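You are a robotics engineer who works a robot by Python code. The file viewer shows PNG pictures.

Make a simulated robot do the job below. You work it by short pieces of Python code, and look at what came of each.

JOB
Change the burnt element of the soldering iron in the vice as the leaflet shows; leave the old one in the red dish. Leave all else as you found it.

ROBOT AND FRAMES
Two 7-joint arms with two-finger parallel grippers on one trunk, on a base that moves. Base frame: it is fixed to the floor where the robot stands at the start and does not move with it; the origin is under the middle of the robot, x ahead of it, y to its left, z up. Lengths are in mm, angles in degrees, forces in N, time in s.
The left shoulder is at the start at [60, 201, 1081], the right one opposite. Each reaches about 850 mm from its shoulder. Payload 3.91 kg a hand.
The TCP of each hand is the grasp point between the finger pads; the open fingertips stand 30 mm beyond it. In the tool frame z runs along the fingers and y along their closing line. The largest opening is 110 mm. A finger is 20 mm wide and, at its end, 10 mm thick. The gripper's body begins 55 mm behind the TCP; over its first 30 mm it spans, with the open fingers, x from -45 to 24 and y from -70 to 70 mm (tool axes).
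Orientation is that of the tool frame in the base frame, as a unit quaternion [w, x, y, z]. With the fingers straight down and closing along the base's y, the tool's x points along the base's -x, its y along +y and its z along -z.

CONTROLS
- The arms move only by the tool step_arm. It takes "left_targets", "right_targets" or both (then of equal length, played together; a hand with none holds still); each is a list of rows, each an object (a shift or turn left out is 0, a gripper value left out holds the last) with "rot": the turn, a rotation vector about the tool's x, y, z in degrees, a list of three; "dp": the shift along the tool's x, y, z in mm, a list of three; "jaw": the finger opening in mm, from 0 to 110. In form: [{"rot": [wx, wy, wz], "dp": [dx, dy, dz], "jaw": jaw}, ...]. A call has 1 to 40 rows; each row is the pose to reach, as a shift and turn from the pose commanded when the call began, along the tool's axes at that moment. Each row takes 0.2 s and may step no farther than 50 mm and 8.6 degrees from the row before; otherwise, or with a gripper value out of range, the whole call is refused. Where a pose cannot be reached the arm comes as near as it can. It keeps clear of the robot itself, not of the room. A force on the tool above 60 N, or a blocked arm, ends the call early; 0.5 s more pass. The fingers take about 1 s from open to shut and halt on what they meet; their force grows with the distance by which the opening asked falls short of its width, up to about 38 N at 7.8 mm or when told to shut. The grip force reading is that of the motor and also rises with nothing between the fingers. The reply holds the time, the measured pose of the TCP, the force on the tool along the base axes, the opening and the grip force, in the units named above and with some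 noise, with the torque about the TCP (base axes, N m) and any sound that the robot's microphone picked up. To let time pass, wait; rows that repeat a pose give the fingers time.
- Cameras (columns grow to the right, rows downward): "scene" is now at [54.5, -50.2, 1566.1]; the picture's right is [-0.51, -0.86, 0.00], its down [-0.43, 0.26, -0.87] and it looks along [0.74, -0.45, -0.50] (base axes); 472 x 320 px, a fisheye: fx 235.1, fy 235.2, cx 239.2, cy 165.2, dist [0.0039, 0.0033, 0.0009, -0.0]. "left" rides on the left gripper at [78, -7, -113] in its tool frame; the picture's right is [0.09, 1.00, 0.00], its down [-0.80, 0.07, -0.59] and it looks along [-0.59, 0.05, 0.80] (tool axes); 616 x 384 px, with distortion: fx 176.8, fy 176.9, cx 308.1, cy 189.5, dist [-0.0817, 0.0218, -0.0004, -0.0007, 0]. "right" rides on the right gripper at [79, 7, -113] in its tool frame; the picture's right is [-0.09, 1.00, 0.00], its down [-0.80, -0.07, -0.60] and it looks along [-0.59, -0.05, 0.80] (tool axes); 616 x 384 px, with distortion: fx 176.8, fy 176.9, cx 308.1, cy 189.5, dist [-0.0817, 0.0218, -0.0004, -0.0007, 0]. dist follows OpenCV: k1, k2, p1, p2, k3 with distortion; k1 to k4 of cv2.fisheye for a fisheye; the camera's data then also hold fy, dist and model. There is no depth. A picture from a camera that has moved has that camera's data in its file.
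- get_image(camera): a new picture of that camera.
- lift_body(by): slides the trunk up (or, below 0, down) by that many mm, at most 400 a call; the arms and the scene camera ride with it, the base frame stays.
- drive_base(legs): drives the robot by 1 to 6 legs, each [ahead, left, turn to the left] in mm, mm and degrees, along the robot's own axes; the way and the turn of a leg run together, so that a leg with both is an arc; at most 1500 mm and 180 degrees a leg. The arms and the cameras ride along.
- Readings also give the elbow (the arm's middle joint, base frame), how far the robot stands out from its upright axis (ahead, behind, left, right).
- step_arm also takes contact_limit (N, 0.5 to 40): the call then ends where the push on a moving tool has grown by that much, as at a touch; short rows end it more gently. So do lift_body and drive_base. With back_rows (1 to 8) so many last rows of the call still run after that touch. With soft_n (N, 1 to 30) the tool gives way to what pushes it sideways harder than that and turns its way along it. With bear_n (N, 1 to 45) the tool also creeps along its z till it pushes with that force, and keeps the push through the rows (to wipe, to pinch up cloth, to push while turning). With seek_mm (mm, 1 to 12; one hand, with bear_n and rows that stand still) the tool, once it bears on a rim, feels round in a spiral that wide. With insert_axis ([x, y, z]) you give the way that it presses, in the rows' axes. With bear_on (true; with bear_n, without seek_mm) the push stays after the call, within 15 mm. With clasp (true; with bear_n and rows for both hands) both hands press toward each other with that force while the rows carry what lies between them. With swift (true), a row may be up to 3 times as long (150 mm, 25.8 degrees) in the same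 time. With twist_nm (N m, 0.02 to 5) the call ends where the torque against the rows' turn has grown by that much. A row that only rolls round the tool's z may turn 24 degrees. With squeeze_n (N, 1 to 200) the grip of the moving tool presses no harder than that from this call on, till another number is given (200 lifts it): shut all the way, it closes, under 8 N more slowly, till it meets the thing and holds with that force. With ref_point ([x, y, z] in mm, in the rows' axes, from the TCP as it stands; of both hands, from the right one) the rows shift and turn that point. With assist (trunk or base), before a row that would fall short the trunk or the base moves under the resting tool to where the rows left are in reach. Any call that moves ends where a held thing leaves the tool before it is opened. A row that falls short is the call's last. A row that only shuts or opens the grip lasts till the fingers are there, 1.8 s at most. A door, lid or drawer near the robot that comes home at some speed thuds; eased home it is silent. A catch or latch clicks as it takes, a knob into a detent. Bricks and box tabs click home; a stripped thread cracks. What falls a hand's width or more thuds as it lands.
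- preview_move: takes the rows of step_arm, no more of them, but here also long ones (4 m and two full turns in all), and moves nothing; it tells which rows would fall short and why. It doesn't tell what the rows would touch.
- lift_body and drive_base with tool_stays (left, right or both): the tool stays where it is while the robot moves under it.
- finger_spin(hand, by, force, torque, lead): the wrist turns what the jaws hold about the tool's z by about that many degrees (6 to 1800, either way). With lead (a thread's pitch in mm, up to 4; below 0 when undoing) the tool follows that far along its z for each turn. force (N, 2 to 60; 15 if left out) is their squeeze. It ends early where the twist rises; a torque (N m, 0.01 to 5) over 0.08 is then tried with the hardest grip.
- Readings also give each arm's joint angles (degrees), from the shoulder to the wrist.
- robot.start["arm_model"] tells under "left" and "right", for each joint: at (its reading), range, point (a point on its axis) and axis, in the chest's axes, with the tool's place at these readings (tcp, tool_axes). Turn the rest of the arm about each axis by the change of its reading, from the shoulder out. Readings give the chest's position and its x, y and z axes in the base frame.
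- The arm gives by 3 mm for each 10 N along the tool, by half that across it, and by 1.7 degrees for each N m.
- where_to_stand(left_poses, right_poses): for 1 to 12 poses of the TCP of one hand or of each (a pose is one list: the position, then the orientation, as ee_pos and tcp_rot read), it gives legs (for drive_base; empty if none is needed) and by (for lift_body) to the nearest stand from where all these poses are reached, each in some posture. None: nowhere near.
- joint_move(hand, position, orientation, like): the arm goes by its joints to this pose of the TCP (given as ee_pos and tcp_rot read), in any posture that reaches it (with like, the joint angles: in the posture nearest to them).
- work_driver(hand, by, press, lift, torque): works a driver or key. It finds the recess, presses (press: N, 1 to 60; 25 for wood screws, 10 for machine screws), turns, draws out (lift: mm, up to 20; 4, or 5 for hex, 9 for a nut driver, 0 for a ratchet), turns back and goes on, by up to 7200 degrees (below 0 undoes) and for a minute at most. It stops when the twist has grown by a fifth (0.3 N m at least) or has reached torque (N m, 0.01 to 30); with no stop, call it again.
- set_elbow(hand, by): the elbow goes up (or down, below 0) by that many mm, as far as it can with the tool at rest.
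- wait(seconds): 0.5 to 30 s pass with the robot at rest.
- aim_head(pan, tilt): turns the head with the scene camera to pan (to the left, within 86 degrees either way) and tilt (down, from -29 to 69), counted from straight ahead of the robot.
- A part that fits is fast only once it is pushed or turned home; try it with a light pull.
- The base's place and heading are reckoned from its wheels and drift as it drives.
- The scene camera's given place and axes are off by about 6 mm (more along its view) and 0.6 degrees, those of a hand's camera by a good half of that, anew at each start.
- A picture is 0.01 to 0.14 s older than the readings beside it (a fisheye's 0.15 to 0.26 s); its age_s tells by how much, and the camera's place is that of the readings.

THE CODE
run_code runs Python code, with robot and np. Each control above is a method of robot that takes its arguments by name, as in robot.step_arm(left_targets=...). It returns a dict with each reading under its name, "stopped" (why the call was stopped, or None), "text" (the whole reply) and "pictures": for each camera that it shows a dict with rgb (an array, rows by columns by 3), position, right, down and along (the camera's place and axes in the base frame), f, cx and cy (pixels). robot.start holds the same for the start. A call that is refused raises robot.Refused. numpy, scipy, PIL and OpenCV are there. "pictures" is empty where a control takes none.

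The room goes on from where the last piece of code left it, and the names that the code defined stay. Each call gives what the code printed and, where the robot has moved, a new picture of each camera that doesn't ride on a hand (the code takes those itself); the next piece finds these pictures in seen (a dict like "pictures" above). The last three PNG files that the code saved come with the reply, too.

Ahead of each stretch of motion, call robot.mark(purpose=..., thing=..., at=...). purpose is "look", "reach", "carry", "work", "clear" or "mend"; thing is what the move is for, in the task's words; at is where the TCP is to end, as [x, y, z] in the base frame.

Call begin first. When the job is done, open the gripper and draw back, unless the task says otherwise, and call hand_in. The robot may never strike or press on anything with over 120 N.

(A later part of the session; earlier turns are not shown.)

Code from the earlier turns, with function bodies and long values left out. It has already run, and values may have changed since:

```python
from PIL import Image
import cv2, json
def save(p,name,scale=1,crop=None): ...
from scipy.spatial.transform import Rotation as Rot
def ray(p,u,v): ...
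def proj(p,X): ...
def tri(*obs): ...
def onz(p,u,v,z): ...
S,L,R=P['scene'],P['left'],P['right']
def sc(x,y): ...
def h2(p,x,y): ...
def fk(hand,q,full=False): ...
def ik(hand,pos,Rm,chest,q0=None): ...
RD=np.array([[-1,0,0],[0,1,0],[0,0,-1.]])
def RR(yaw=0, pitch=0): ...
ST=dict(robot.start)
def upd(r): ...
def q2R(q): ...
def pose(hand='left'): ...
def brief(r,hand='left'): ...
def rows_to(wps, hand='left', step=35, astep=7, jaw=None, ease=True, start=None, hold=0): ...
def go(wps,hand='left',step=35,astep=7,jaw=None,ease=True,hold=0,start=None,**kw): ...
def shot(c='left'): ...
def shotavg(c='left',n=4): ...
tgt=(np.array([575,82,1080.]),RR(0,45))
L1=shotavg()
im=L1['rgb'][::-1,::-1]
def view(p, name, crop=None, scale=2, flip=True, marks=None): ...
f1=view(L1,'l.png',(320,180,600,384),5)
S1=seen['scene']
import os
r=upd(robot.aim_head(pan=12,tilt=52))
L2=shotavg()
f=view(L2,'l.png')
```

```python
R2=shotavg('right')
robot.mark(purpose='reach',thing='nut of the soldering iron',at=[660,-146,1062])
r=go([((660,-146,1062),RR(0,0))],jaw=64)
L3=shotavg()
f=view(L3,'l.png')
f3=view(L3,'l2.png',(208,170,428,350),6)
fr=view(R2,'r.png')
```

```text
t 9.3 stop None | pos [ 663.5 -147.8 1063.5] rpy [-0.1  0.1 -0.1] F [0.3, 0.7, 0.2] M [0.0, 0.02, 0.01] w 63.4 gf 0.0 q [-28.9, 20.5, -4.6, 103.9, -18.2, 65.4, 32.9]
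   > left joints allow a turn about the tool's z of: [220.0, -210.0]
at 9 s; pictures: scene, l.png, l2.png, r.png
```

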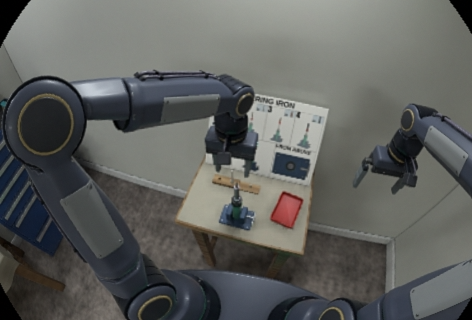

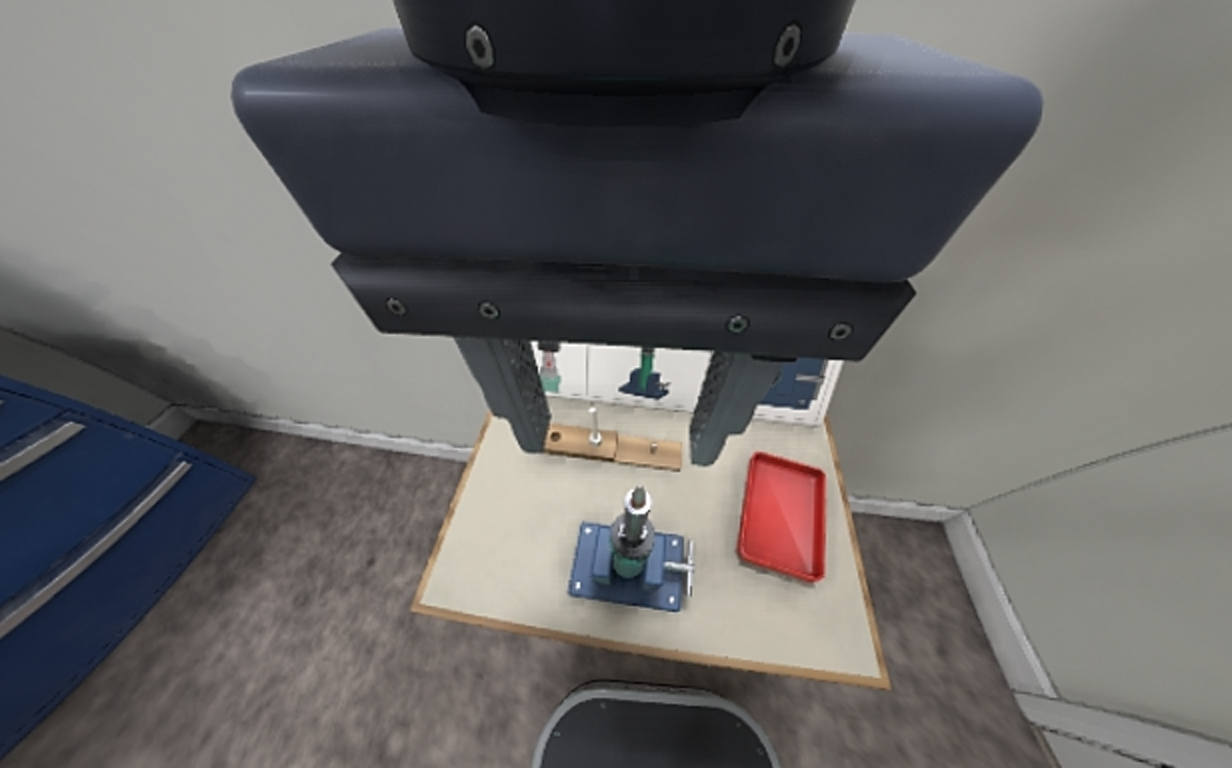

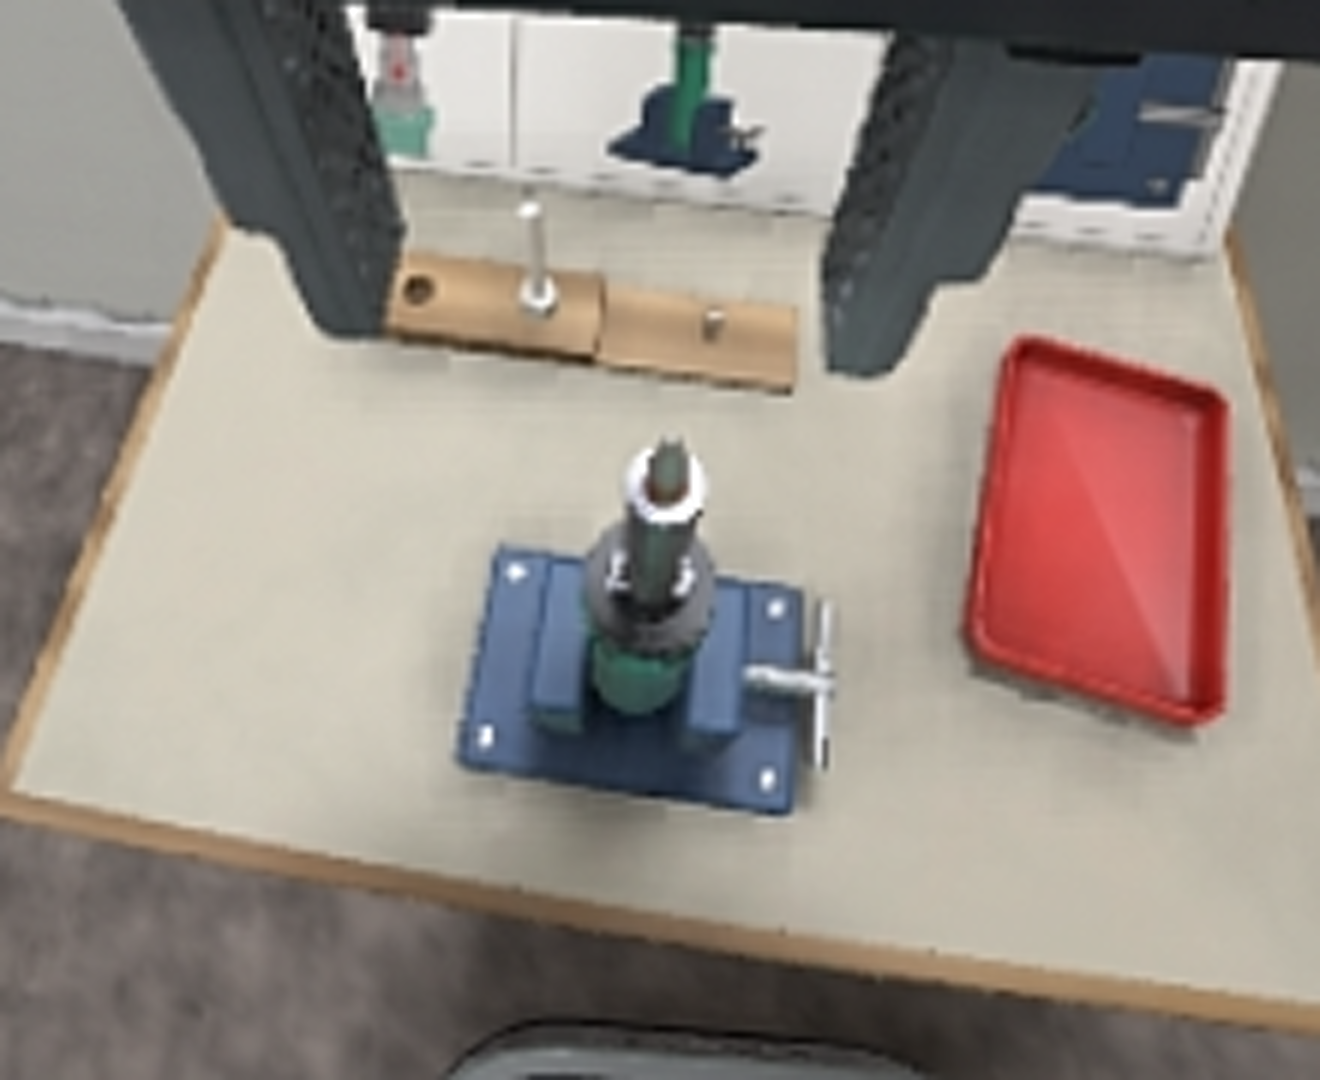

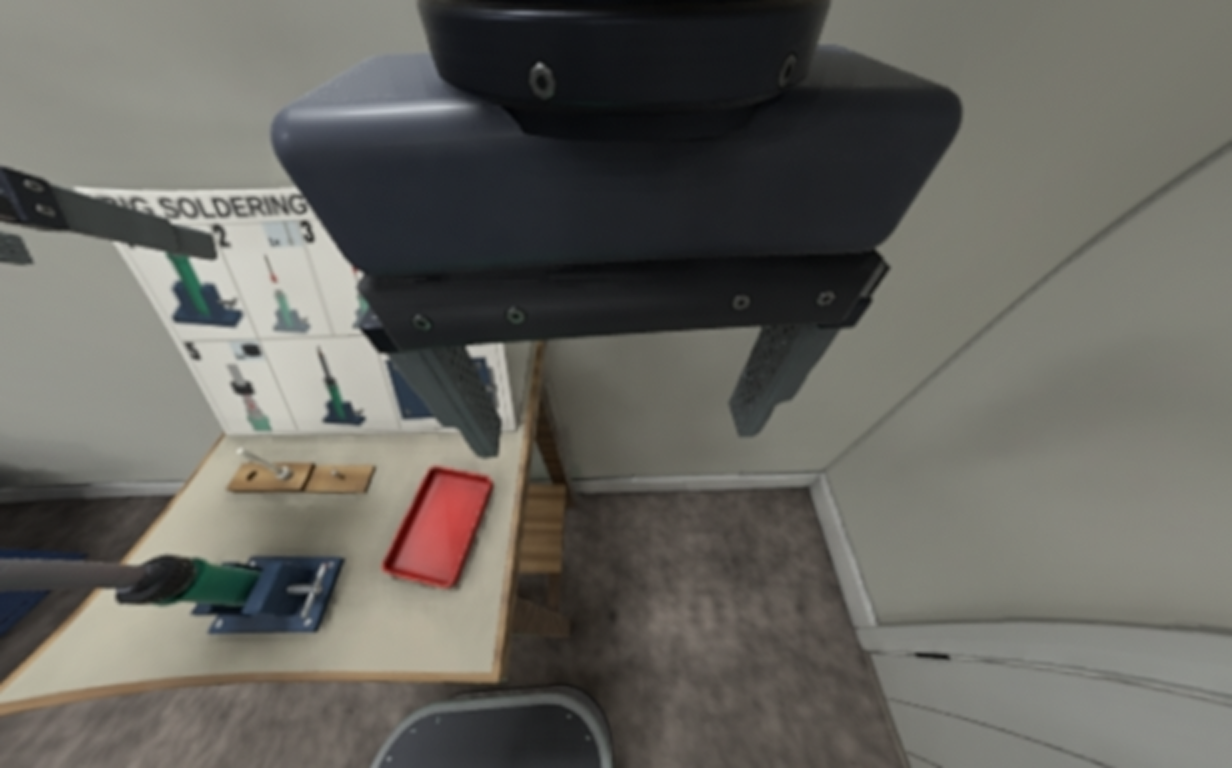

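```python
fr2=view(R2,'r.png',(0,200,260,340),5)
print('tip',tri(f1(875,405),f3(672,441)))
print('sleeve top',tri(f1(852,492),f3(665,483)))
print('nut top',tri(f1(795,715),f3(648,577)))
print('hole',tri(f1(250,660),f3(419,290)),tri(f3(419,290),fr(252,476)))
print('elem top',tri(f1(388,537),f3(530,208)),tri(f3(530,208),fr(240,452)))
print('elem foot top',tri(f1(367,655),f3(538,292)))
print('peg top',tri(f1(528,667),f3(713,314)))
print('peg base',tri(f1(519,706),f3(712,335)))
print('rack NR',tri(f1(624,760),f3(793,390)),tri(f3(793,390),fr(365,492)))
print('vice screw FL',tri(f1(492,932),f3(515,571)))
print('table NR',tri(f(889,686),fr(499,679)))
for n,xy in dict(a=(1022,338),b=(1228,398),c=(1210,722),d=(968,655)).items(): print(n,onz(*f3(*xy),785))
```

```text
tip (array([ 651.3, -160.9, 1002.7]), [0.3, 0.3])
sleeve top (array([ 652.2, -161.3,  977.6]), [0.1, 0.1])
nut top (array([ 651.5, -161.1,  909.6]), [0.3, 0.3])
hole (array([786.6, -63.8, 791.4]), [0.4, 0.4]) (array([794.7, -60.9, 778.8]), [1.6, 1.6])
elem top (array([ 785.3, -113.6,  861.2]), [0.2, 0.2]) (array([ 791.1, -112.4,  852.9]), [0.4, 0.4])
elem foot top (array([ 784.2, -114. ,  801.4]), [0.2, 0.2])
peg top (array([ 778.6, -183. ,  805.4]), [0.0, 0.0])
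peg base (array([ 780.7, -184.6,  782.9]), [0.1, 0.1])
rack NR (array([ 760.5, -217.9,  779.6]), [0.6, 0.6]) (array([ 766.7, -218.9,  771.9]), [2.0, 2.0])
vice screw FL (array([ 680.7, -117. ,  787. ]), [0.4, 0.4])
table NR (array([ 568.4, -408.3,  771.2]), [2.8, 2.8])
a [ 788.5 -310.9  785. ]
b [ 768.1 -391.2  785. ]
c [ 648.7 -356.2  785. ]
d [ 665.1 -275.7  785. ]
at 9 s; pictures: r.png
```

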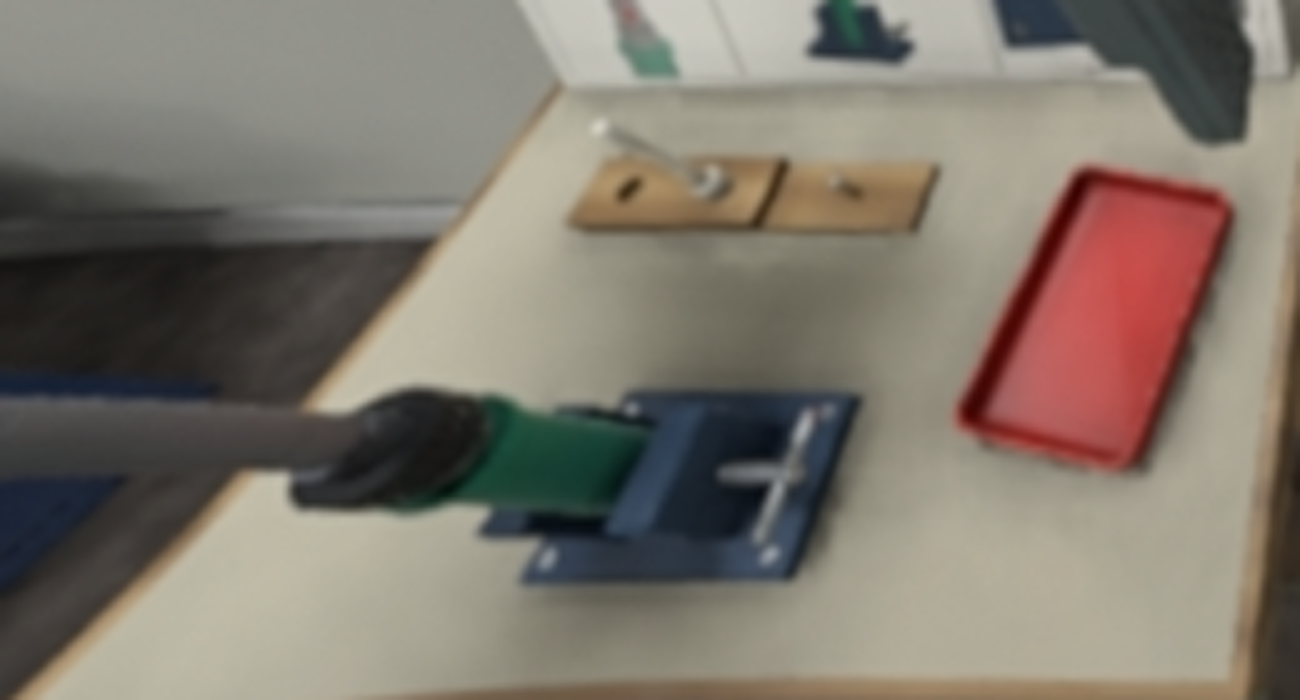

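```python
def circ(c,z,r,n=48):
    a=np.linspace(0,2*np.pi,n,endpoint=False);return np.c_[c[0]+r*np.cos(a),c[1]+r*np.sin(a),np.full(n,z)]
def over(p,name,crop,scale,curves,gain=1.0,gamma=1.0,both=True):
    im=p['rgb'][::-1,::-1];H,W=im.shape[:2]
    im=np.ascontiguousarray(im[crop[1]:crop[3],crop[0]:crop[2]]).astype(float)
    im=np.clip(255*(im/255)**gamma*gain,0,255).astype(np.uint8)
    im=cv2.resize(im,None,fx=scale,fy=scale,interpolation=cv2.INTER_CUBIC);raw=im.copy()
    cols=[(255,0,255),(255,255,0),(0,255,255),(255,80,0),(0,255,0),(80,80,255)]
    for i,cv_ in enumerate(curves):
        for u,v in proj(p,cv_):
            x,y=(W-1-u-crop[0]+.5)*scale-.5,(H-1-v-crop[1]+.5)*scale-.5
            if abs(x)<1e4 and abs(y)<1e4: cv2.circle(im,(int(round(x)),int(round(y))),1,cols[i%6],-1)
    Image.fromarray(np.hstack([raw,im]) if both else im).save(name)
    def f(x,y):
        u,v=(x+.5)/scale-.5+crop[0],(y+.5)/scale-.5+crop[1]
        return (p,W-1-u,H-1-v)
    return f
C=np.array([651.6,-161.1])
cur=[circ(C,909.6,17),circ(C,894,17),circ(C,977.6,7.5),circ(C,985,4.5),circ(C,890,17.5),circ(C,1002.7,1,8)]
fa=over(L1,'a.png',(450,252,510,368),9,cur,gamma=0.7)
fb=over(L3,'b.png',(296,236,340,296),16,cur,gamma=0.7)
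```

```text
at 9 s; pictures: a.png, b.png
```

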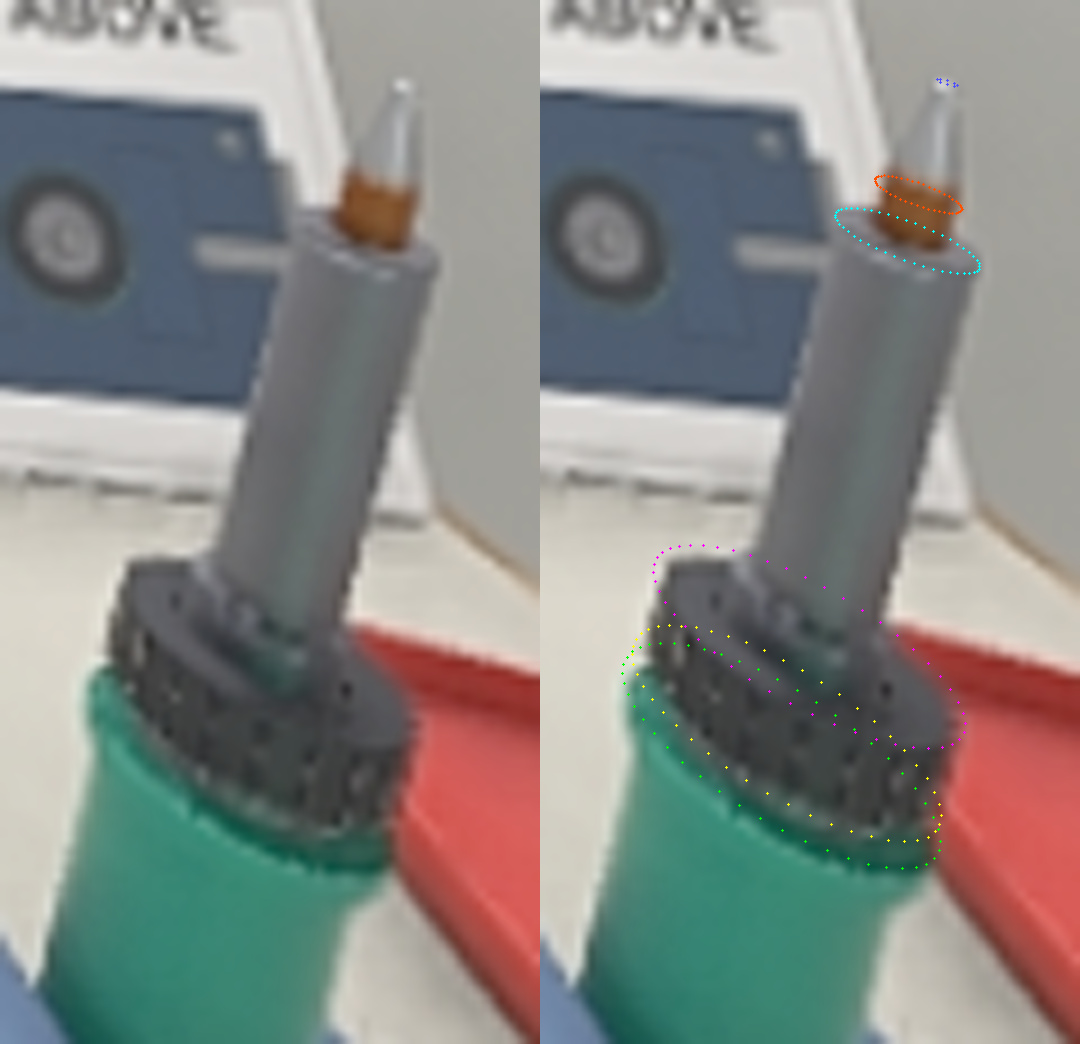

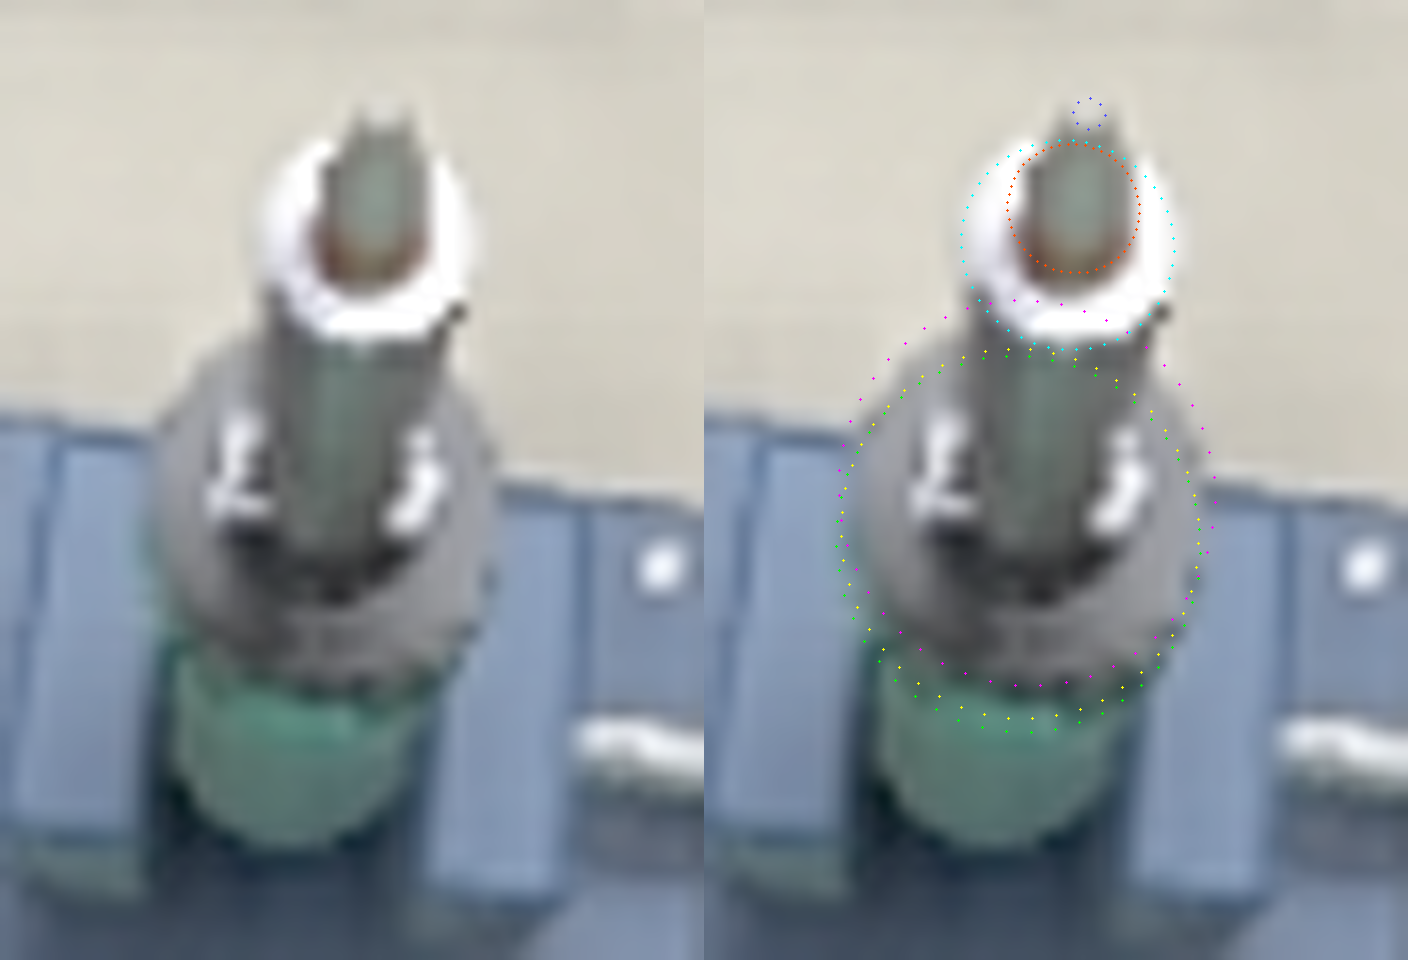

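```python
def readings(n=6,hand='left'):
    ps=[];qs=[];Fs=[];Ms=[];ws=[]
    for i in range(n):
        r=robot.get_image(camera=hand)
        if hand+'_ee_pos' not in r: print(r.keys());return
        ps.append(r[hand+'_ee_pos']);qs.append(q2R(r[hand+'_tcp_rot']));Fs.append(r[hand+'_wrist_force'])
    return np.array(ps),np.array(Fs)
r=robot.get_image(camera='left');print(r['text']);print(r.keys())
for i in range(5):
    p=shot();print(p['position'],p['along'],p['right'])
p,Rm=pose()
print(Rm.T@(L3['position']-p),Rm.T@L3['right'],Rm.T@L3['down'],Rm.T@L3['along'])
def fing(p,Rm,w):
    out=[]
    for s in(-1,1):
        pts=[[x,s*w/2,30] for x in np.linspace(-10,10,11)]+[[10,s*(w/2+t),30] for t in np.linspace(0,10,6)]+[[x,s*w/2,z] for x in(-10,10) for z in np.linspace(-30,30,21)]
        out.append(p+np.array(pts)@Rm.T)
    return out
fc=over(L3,'a.png',(220,165,400,240),8,fing(p,Rm,63.4),gamma=0.6,both=False)
fd=over(L2,'b.png',(200,160,420,240),7,fing(np.array([835.8,-160.8,1080.5]),q2R([0.382, -0.004, 0.924, 0.001]),110.2),gamma=0.6,both=False)
```

```text
taken
dict_keys(['stopped', 'text', 'taken', 'pictures'])
[ 585.5 -153.8 1175.1] [ 0.5902  0.0505 -0.8056] [-0.0868  0.9962 -0.0012]
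[ 585.5 -153.8 1175.1] [ 0.5902  0.0505 -0.8056] [-0.0868  0.9962 -0.0012]
[ 585.5 -153.8 1175.1] [ 0.5902  0.0505 -0.8056] [-0.0868  0.9962 -0.0012]
[ 585.5 -153.8 1175.1] [ 0.5902  0.0505 -0.8056] [-0.0868  0.9962 -0.0012]
[ 585.5 -153.8 1175.1] [ 0.5902  0.0505 -0.8056] [-0.0868  0.9962 -0.0012]
[  78.21065217   -6.37924206 -111.43141011] [ 8.87916416e-02  9.96024992e-01 -6.16633350e-04] [-0.80117184  0.07101713 -0.59414529] [-0.59170612  0.05329182  0.8043143 ]
at 9 s; pictures: a.png, b.png
```

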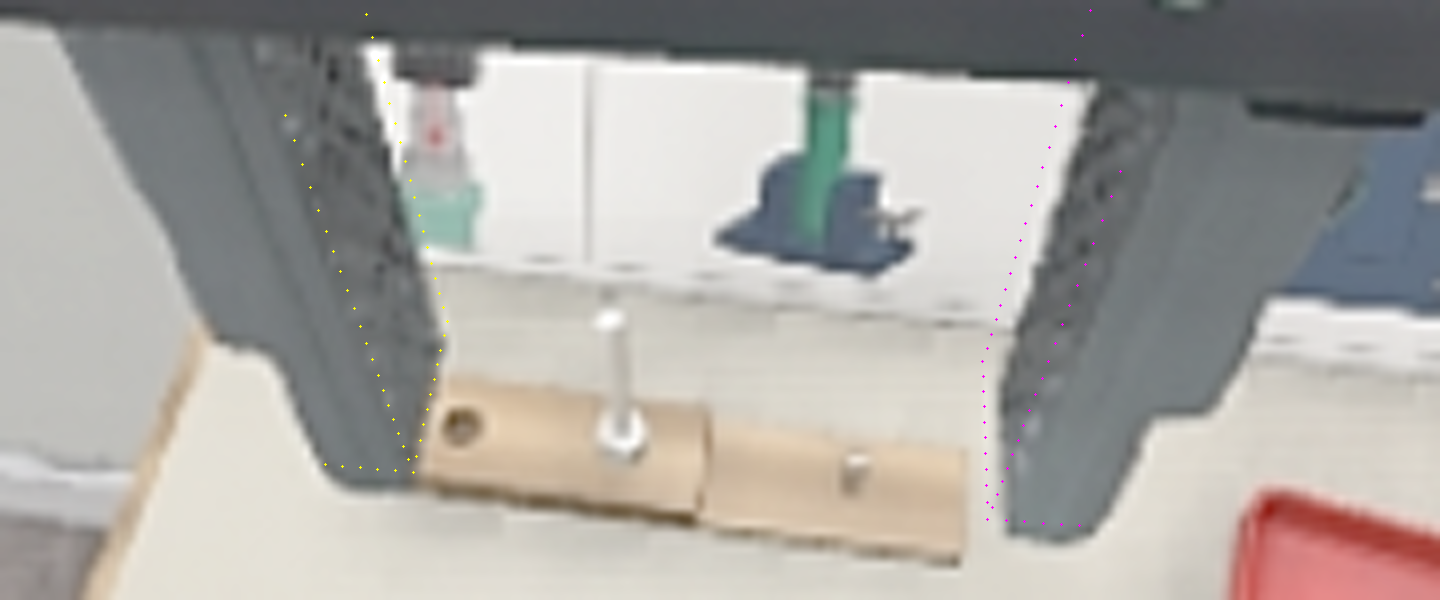

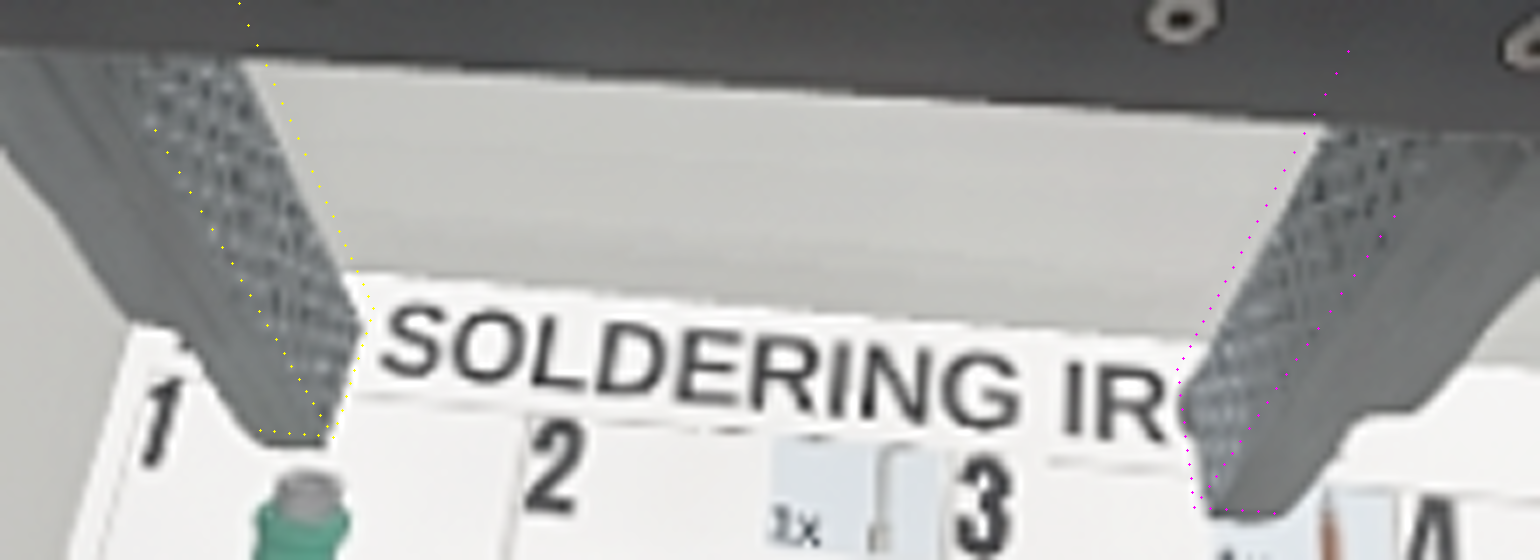

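```python
A0=np.array([[0.0883,0.9961,-0.0008],[-0.8011,0.0704,-0.5944],[-0.5920,0.0532,0.8041]]).T
U,_,Vt=np.linalg.svd(A0);A0=U@Vt   # columns: right, down, along in tool axes
t0=np.array([78.1,-6.6,-112.7])
def tcp_of(p):
    Ac=np.c_[p['right'],p['down'],p['along']];U,_,Vt=np.linalg.svd(Ac);Ac=U@Vt
    Rm=Ac@A0.T;return np.array(p['position'])-Rm@t0,Rm
CAL=np.zeros(6)
def cal(p,c=None,tool=False):
    c=CAL if c is None else c
    T,Rm=(np.zeros(3),np.eye(3)) if tool else tcp_of(p)
    A=Rm@Rot.from_rotvec(np.radians(c[3:6])).as_matrix()@A0
    q=dict(p);q.update(position=T+Rm@(t0+c[:3]),right=A[:,0],down=A[:,1],along=A[:,2]);return q
for p in(L,L1,L2,L3):
    T,Rm=tcp_of(p);print(T.round(2),Rot.from_matrix(Rm@RD.T).as_euler('xyz',degrees=True).round(2))
fc=over(cal(L3,tool=True),'a.png',(255,195,365,240),14,fing(np.zeros(3),np.eye(3),63.6),gamma=0.6,both=False)
fd=over(cal(L2,tool=True),'b.png',(230,195,395,240),9,fing(np.zeros(3),np.eye(3),110),gamma=0.6,both=False)
```

```text
[ 444.93   28.79 1072.72] [ 0.02 -0.01 -0.03]
[ 573.49   83.17 1081.18] [ -0.09 -44.73   0.11]
[ 835.3  -159.78 1080.5 ] [ -0.18 -44.86   0.59]
[ 663.35 -147.57 1062.21] [-0.13  0.13 -0.08]
at 9 s; pictures: a.png, b.png
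```

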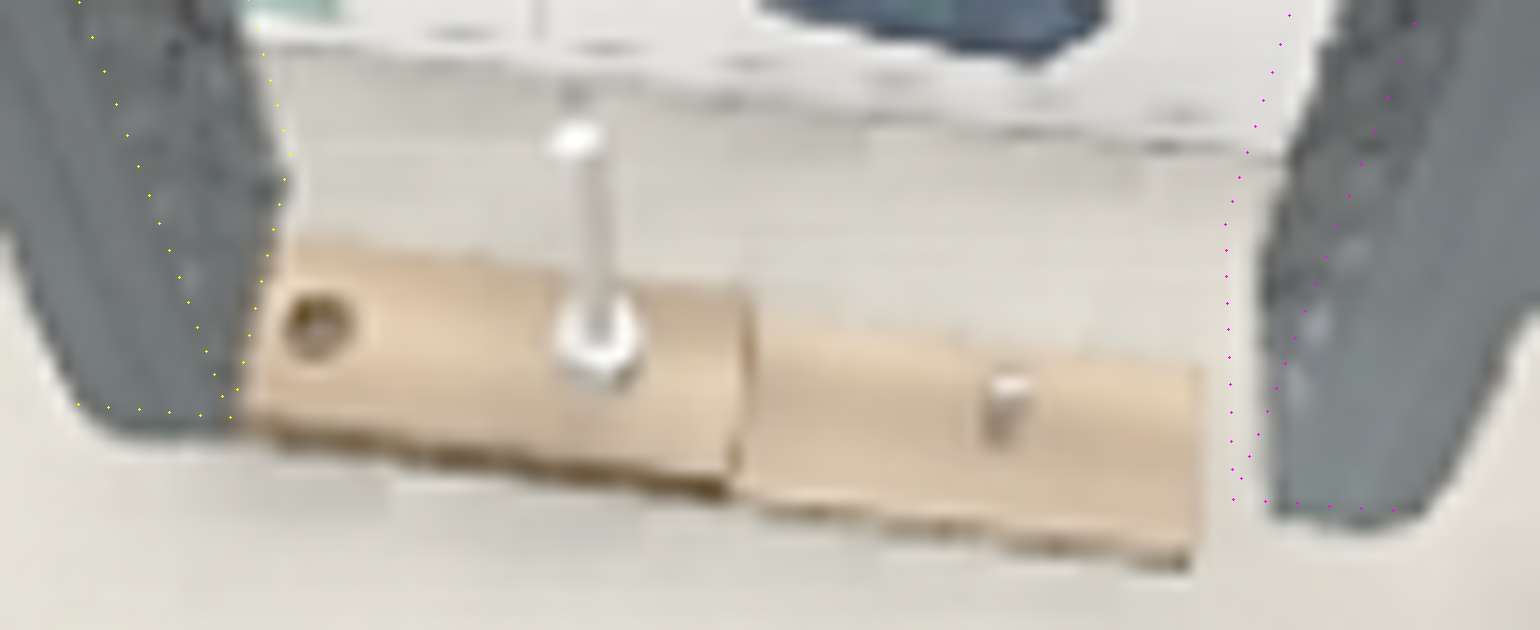

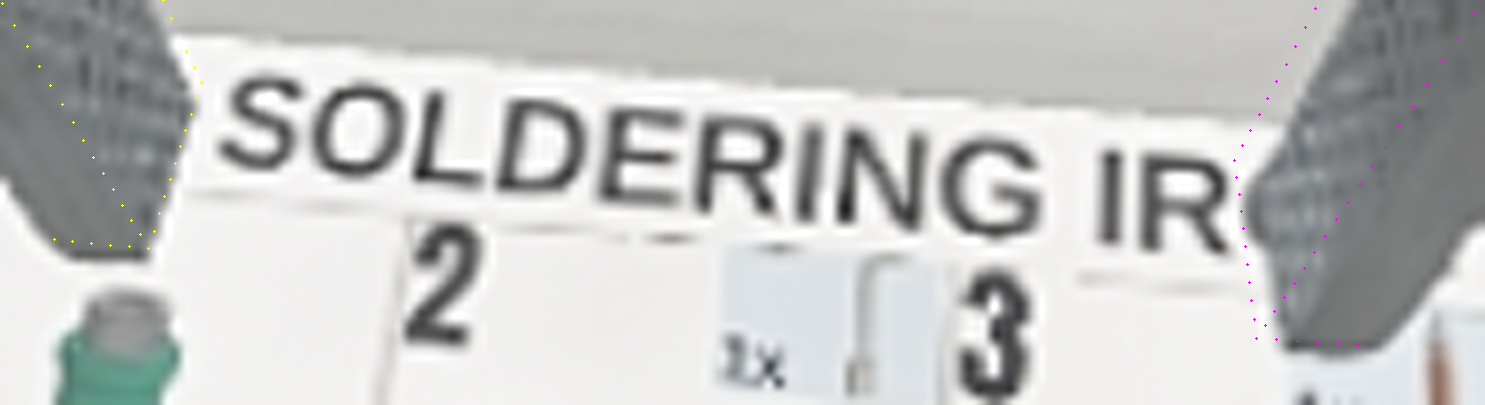

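```python
G=np.array([-3.9,0,25.4]);TILT=-30
def nutpose(yaw,z=900,c=None,tilt=None):
    c=C if c is None else c
    Rm=RR(yaw,TILT if tilt is None else tilt);return np.array([c[0],c[1],z])-Rm@G,Rm
C=np.array([653.3,-159.6])
ch=np.array(ST['chest position']);q=ST['left_joint angles']
for sgn in(1,-1):
    qq=q
    for yaw in range(0,sgn*211,sgn*30):
        qq,e=ik('left',*nutpose(yaw),ch,qq);print(yaw,nutpose(yaw)[0].round(0),qq,e)
CMD=[np.array([661.5,-145.5,1061.5]),RD.copy()]
def mkrows(poses,jaw=None,start=None):
    p0,R0=CMD if start is None else start;rows=[];prev=np.zeros(3)
    for k,(p,Rm) in enumerate(poses):
        rv=Rot.from_matrix(R0.T@Rm).as_rotvec();a=np.linalg.norm(rv)
        if a>1e-6:
            alt=rv/a*(a-2*np.pi)
            if np.linalg.norm(alt-prev)<np.linalg.norm(rv-prev): rv=alt
        prev=rv
        row={'dp':(R0.T@(p-p0)).round(3).tolist(),'rot':np.degrees(rv).round(3).tolist()}
        if jaw is not None: row['jaw']=float(jaw[k] if hasattr(jaw,'__len__') else jaw)
        rows.append(row)
    return rows
def prof(n,ease=True):
    w=np.ones(n)
    if ease and n>=4: w[0]=w[-1]=0.5
    if ease and n>=8: w[1]=w[-2]=0.85
    return np.cumsum(w)/w.sum()
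def path(wps,step=35,astep=7.5,ease=True,start=None):
    p0,R0=CMD if start is None else start
    P_=[p0]+[np.array(w[0],float) for w in wps];R_=[R0]+[w[1] for w in wps]
    c=[max(np.linalg.norm(P_[i+1]-P_[i])/(step[i] if hasattr(step,'__len__') else step),np.degrees(np.linalg.norm(Rot.from_matrix(R_[i].T@R_[i+1]).as_rotvec()))/astep,1e-6) for i in range(len(wps))]
    cum=np.r_[0,np.cumsum(c)];tot=cum[-1]
    n=max(1,int(np.ceil(tot+(1.3 if ease and tot>1.7 else 0))))
    out=[]
    for x in prof(n,ease)*tot:
        i=max(min(np.searchsorted(cum,x-1e-9)-1,len(c)-1),0);f=(x-cum[i])/c[i]
        out.append((P_[i]+(P_[i+1]-P_[i])*f,R_[i]@Rot.from_rotvec(Rot.from_matrix(R_[i].T@R_[i+1]).as_rotvec()*f).as_matrix()))
    return out
test=[(np.array([653.3,-159.6,1020]),RR(-75)),(np.array([653.3,-159.6,975]),RR(-150)),nutpose(-150,940),nutpose(-150)]+[nutpose(y) for y in range(-120,121,30)]
print(robot.preview_move(left_targets=mkrows(test))['text'])
```

```text
0 [ 663. -160.  924.] [-16.  49.  -2.  91.  -8.  74.  24.] 0.0
30 [ 661. -155.  924.] [-12.  44.  -6.  97.   4.  65.  39.] 0.0
60 [ 658. -152.  924.] [-10.  38.  -9. 107.  16.  51.  53.] 0.0
90 [ 653. -150.  924.] [-10.  32. -11. 119.  30.  33.  65.] 0.0
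120 [ 649. -152.  924.] [-10.  27.  -7. 130.  47.  11.  76.] 0.0
150 [ 645. -155.  924.] [-10.  28.   5. 137.  54. -15. 103.] 0.0
180 [ 644. -160.  924.] [-20.  33.   8. 136.  75. -35. 122.] 0.0
210 [ 645. -164.  924.] [-27.  39.  10. 128.  97. -50. 136.] 0.0
0 [ 663. -160.  924.] [-16.  49.  -2.  91.  -8.  74.  24.] 0.0
-30 [ 661. -164.  924.] [-21.  52.   1.  91. -21.  78.   8.] 0.0
-60 [ 658. -168.  924.] [-25.  52.   4.  95. -34.  76.  -7.] 0.0
-90 [ 653. -169.  924.] [-28.  49.   7. 105. -48.  70. -21.] 0.0
-120 [ 649. -168.  924.] [-29.  45.   9. 116. -64.  61. -33.] 0.0
-150 [ 645. -164.  924.] [-27.  39.  10. 128. -83.  50. -44.] 0.0
-180 [ 644. -160.  924.] [ -19.   33.    9.  136. -105.   35.  -58.] 0.0
-210 [ 645. -155.  924.] [  -9.   28.    6.  137. -125.   15.  -77.] 0.0
every row is in reach
at 9 s; pictures: scene
```

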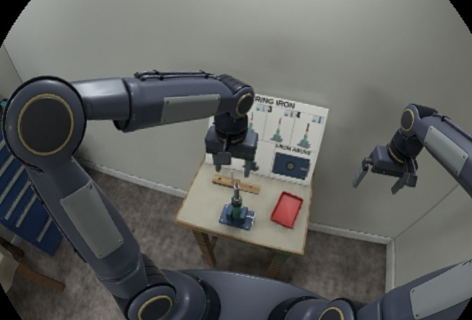

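```python
LOG=[]
def run(poses,jaw=None,hold=0,pic=True,**kw):
    global CMD
    poses=list(poses)+[poses[-1]]*hold
    if jaw is not None and hasattr(jaw,'__len__'): jaw=list(jaw)+[jaw[-1]]*(len(poses)-len(jaw))
    rows=mkrows(poses,jaw)
    r=upd(robot.step_arm(left_targets=rows,**kw));brief(r)
    p=shotavg();T,Rm=tcp_of(p)
    if r['stopped'] is None and not any(k in kw for k in('bear_n','soft_n')):
        CMD=[np.array(poses[-1][0],float),poses[-1][1]]
    else:
        CMD=[T.copy(),Rm.copy()];print('   CMD reset to measured')
    print('   cam-TCP',T.round(2),'err',(T-CMD[0]).round(2),'rot err',np.degrees(Rot.from_matrix(Rm@CMD[1].T).as_rotvec()).round(2))
    LOG.append((CMD[0].copy(),CMD[1].copy(),T,Rm,np.array(r['left_wrist_force'])))
    p['w']=r['left_grip_width'];p['r']=r
    return p
robot.mark(purpose='reach',thing='nut of the soldering iron',at=nutpose(-170)[0].round().tolist())
L4=run(path([((653.3,-159.6,1020),RR(-85)),((653.3,-159.6,978),RR(-170))],astep=8),jaw=50)
f=view(L4,'l.png')
f4=view(L4,'l2.png',(228,160,408,340),6)
```

```text
t 14.2 stop None | pos [ 652.2 -159.6  978. ] rpy [ 1.0e-01  1.0e-01 -1.7e+02] F [-0.9, 0.2, 0.9] M [0.0, 0.01, -0.01] w 50.5 gf 0.1 q [-3.4, 30.3, 25.2, 112.3, -37.5, 55.9, -118.2]
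   > left joints allow a turn about the tool's z of: [80.0, -360.0]
   cam-TCP [ 653.4  -157.81  977.53] err [ 0.1   1.79 -0.47] rot err [0.01 0.03 0.06]
at 14 s; pictures: scene, l.png, l2.png
```

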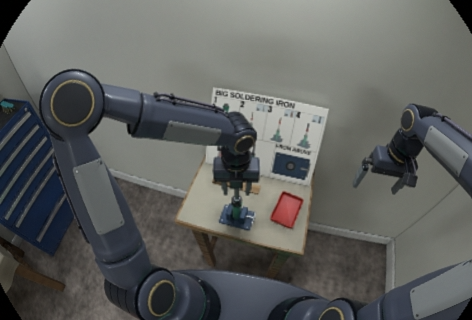

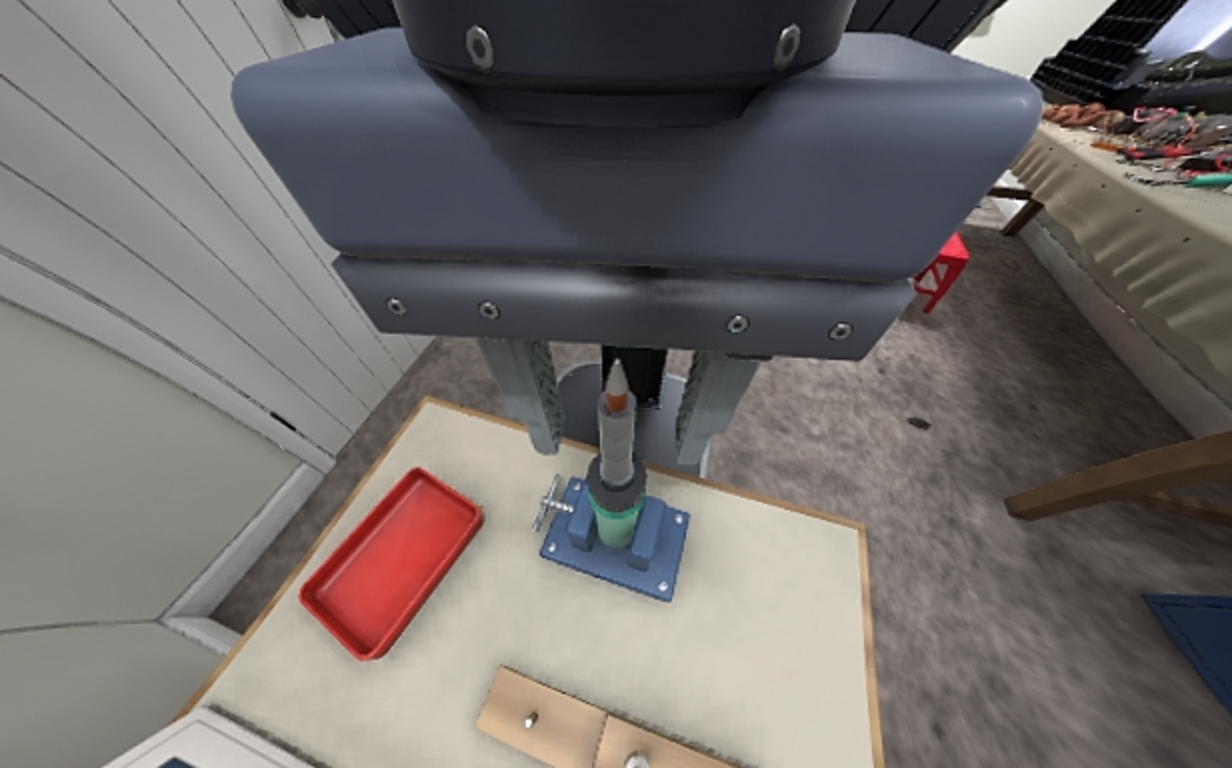

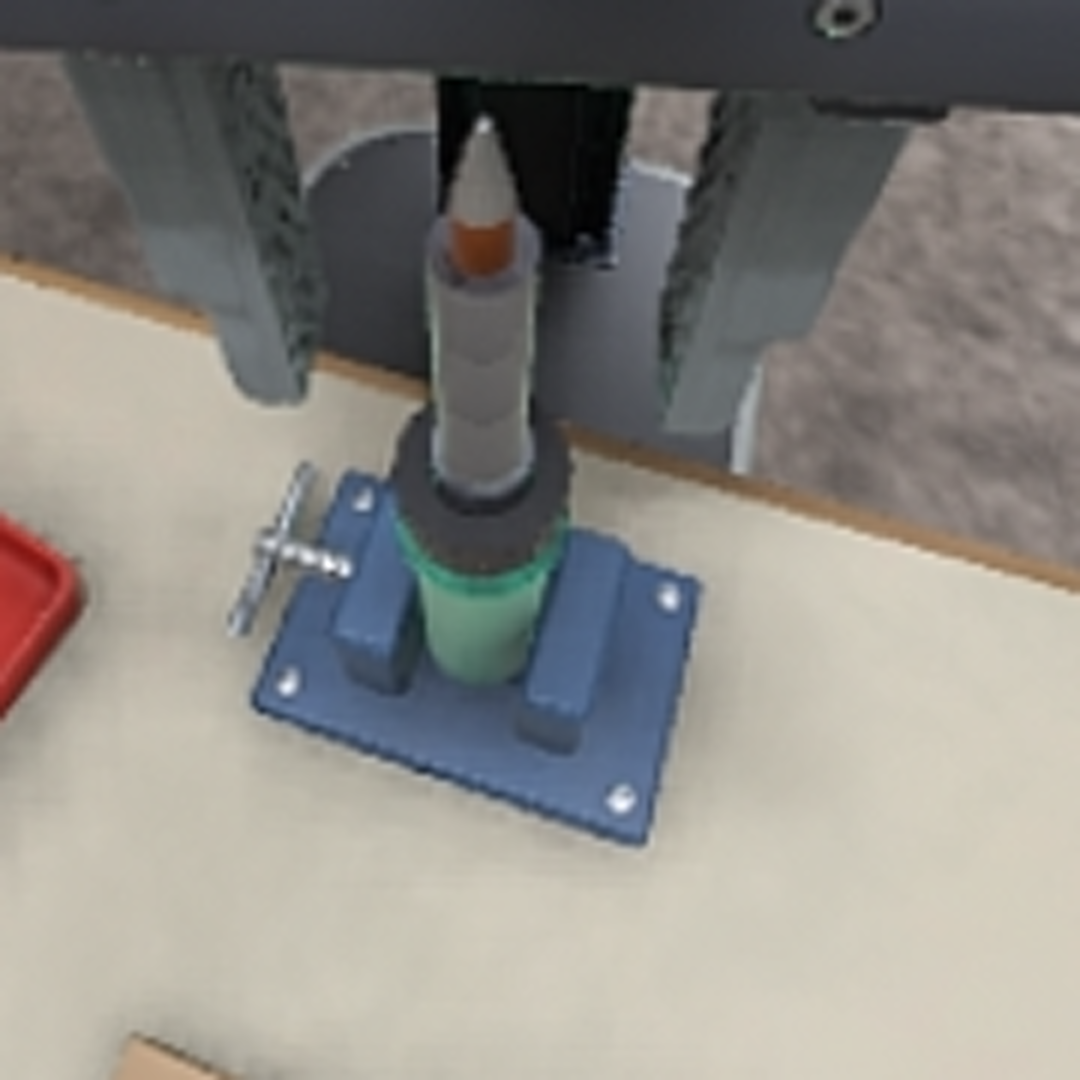

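```python
print(tri(fb(383,112),f4(484,123)),tri(fb(366,240),f4(484,248)))
C=np.array([652.5,-159.5])
cur=[circ(C,908,15.5),circ(C,892,15.5),circ(C,977.6,7.5),circ(C,985,4),circ(C,888,17),circ(C,1002.7,1,8)]
g4=over(cal(L4),'a.png',(286,175,332,265),12,cur,gamma=0.7)
h4=view(L4,'b.png',(230,225,360,384),8)
h3=view(L3,'c.png',(265,195,360,312),11)
```

```text
(array([ 652.8, -159.3,  998.8]), [1.8, 1.8]) (array([ 652.8, -159.4,  973.5]), [2.1, 2.1])
at 14 s; pictures: a.png, b.png, c.png
```

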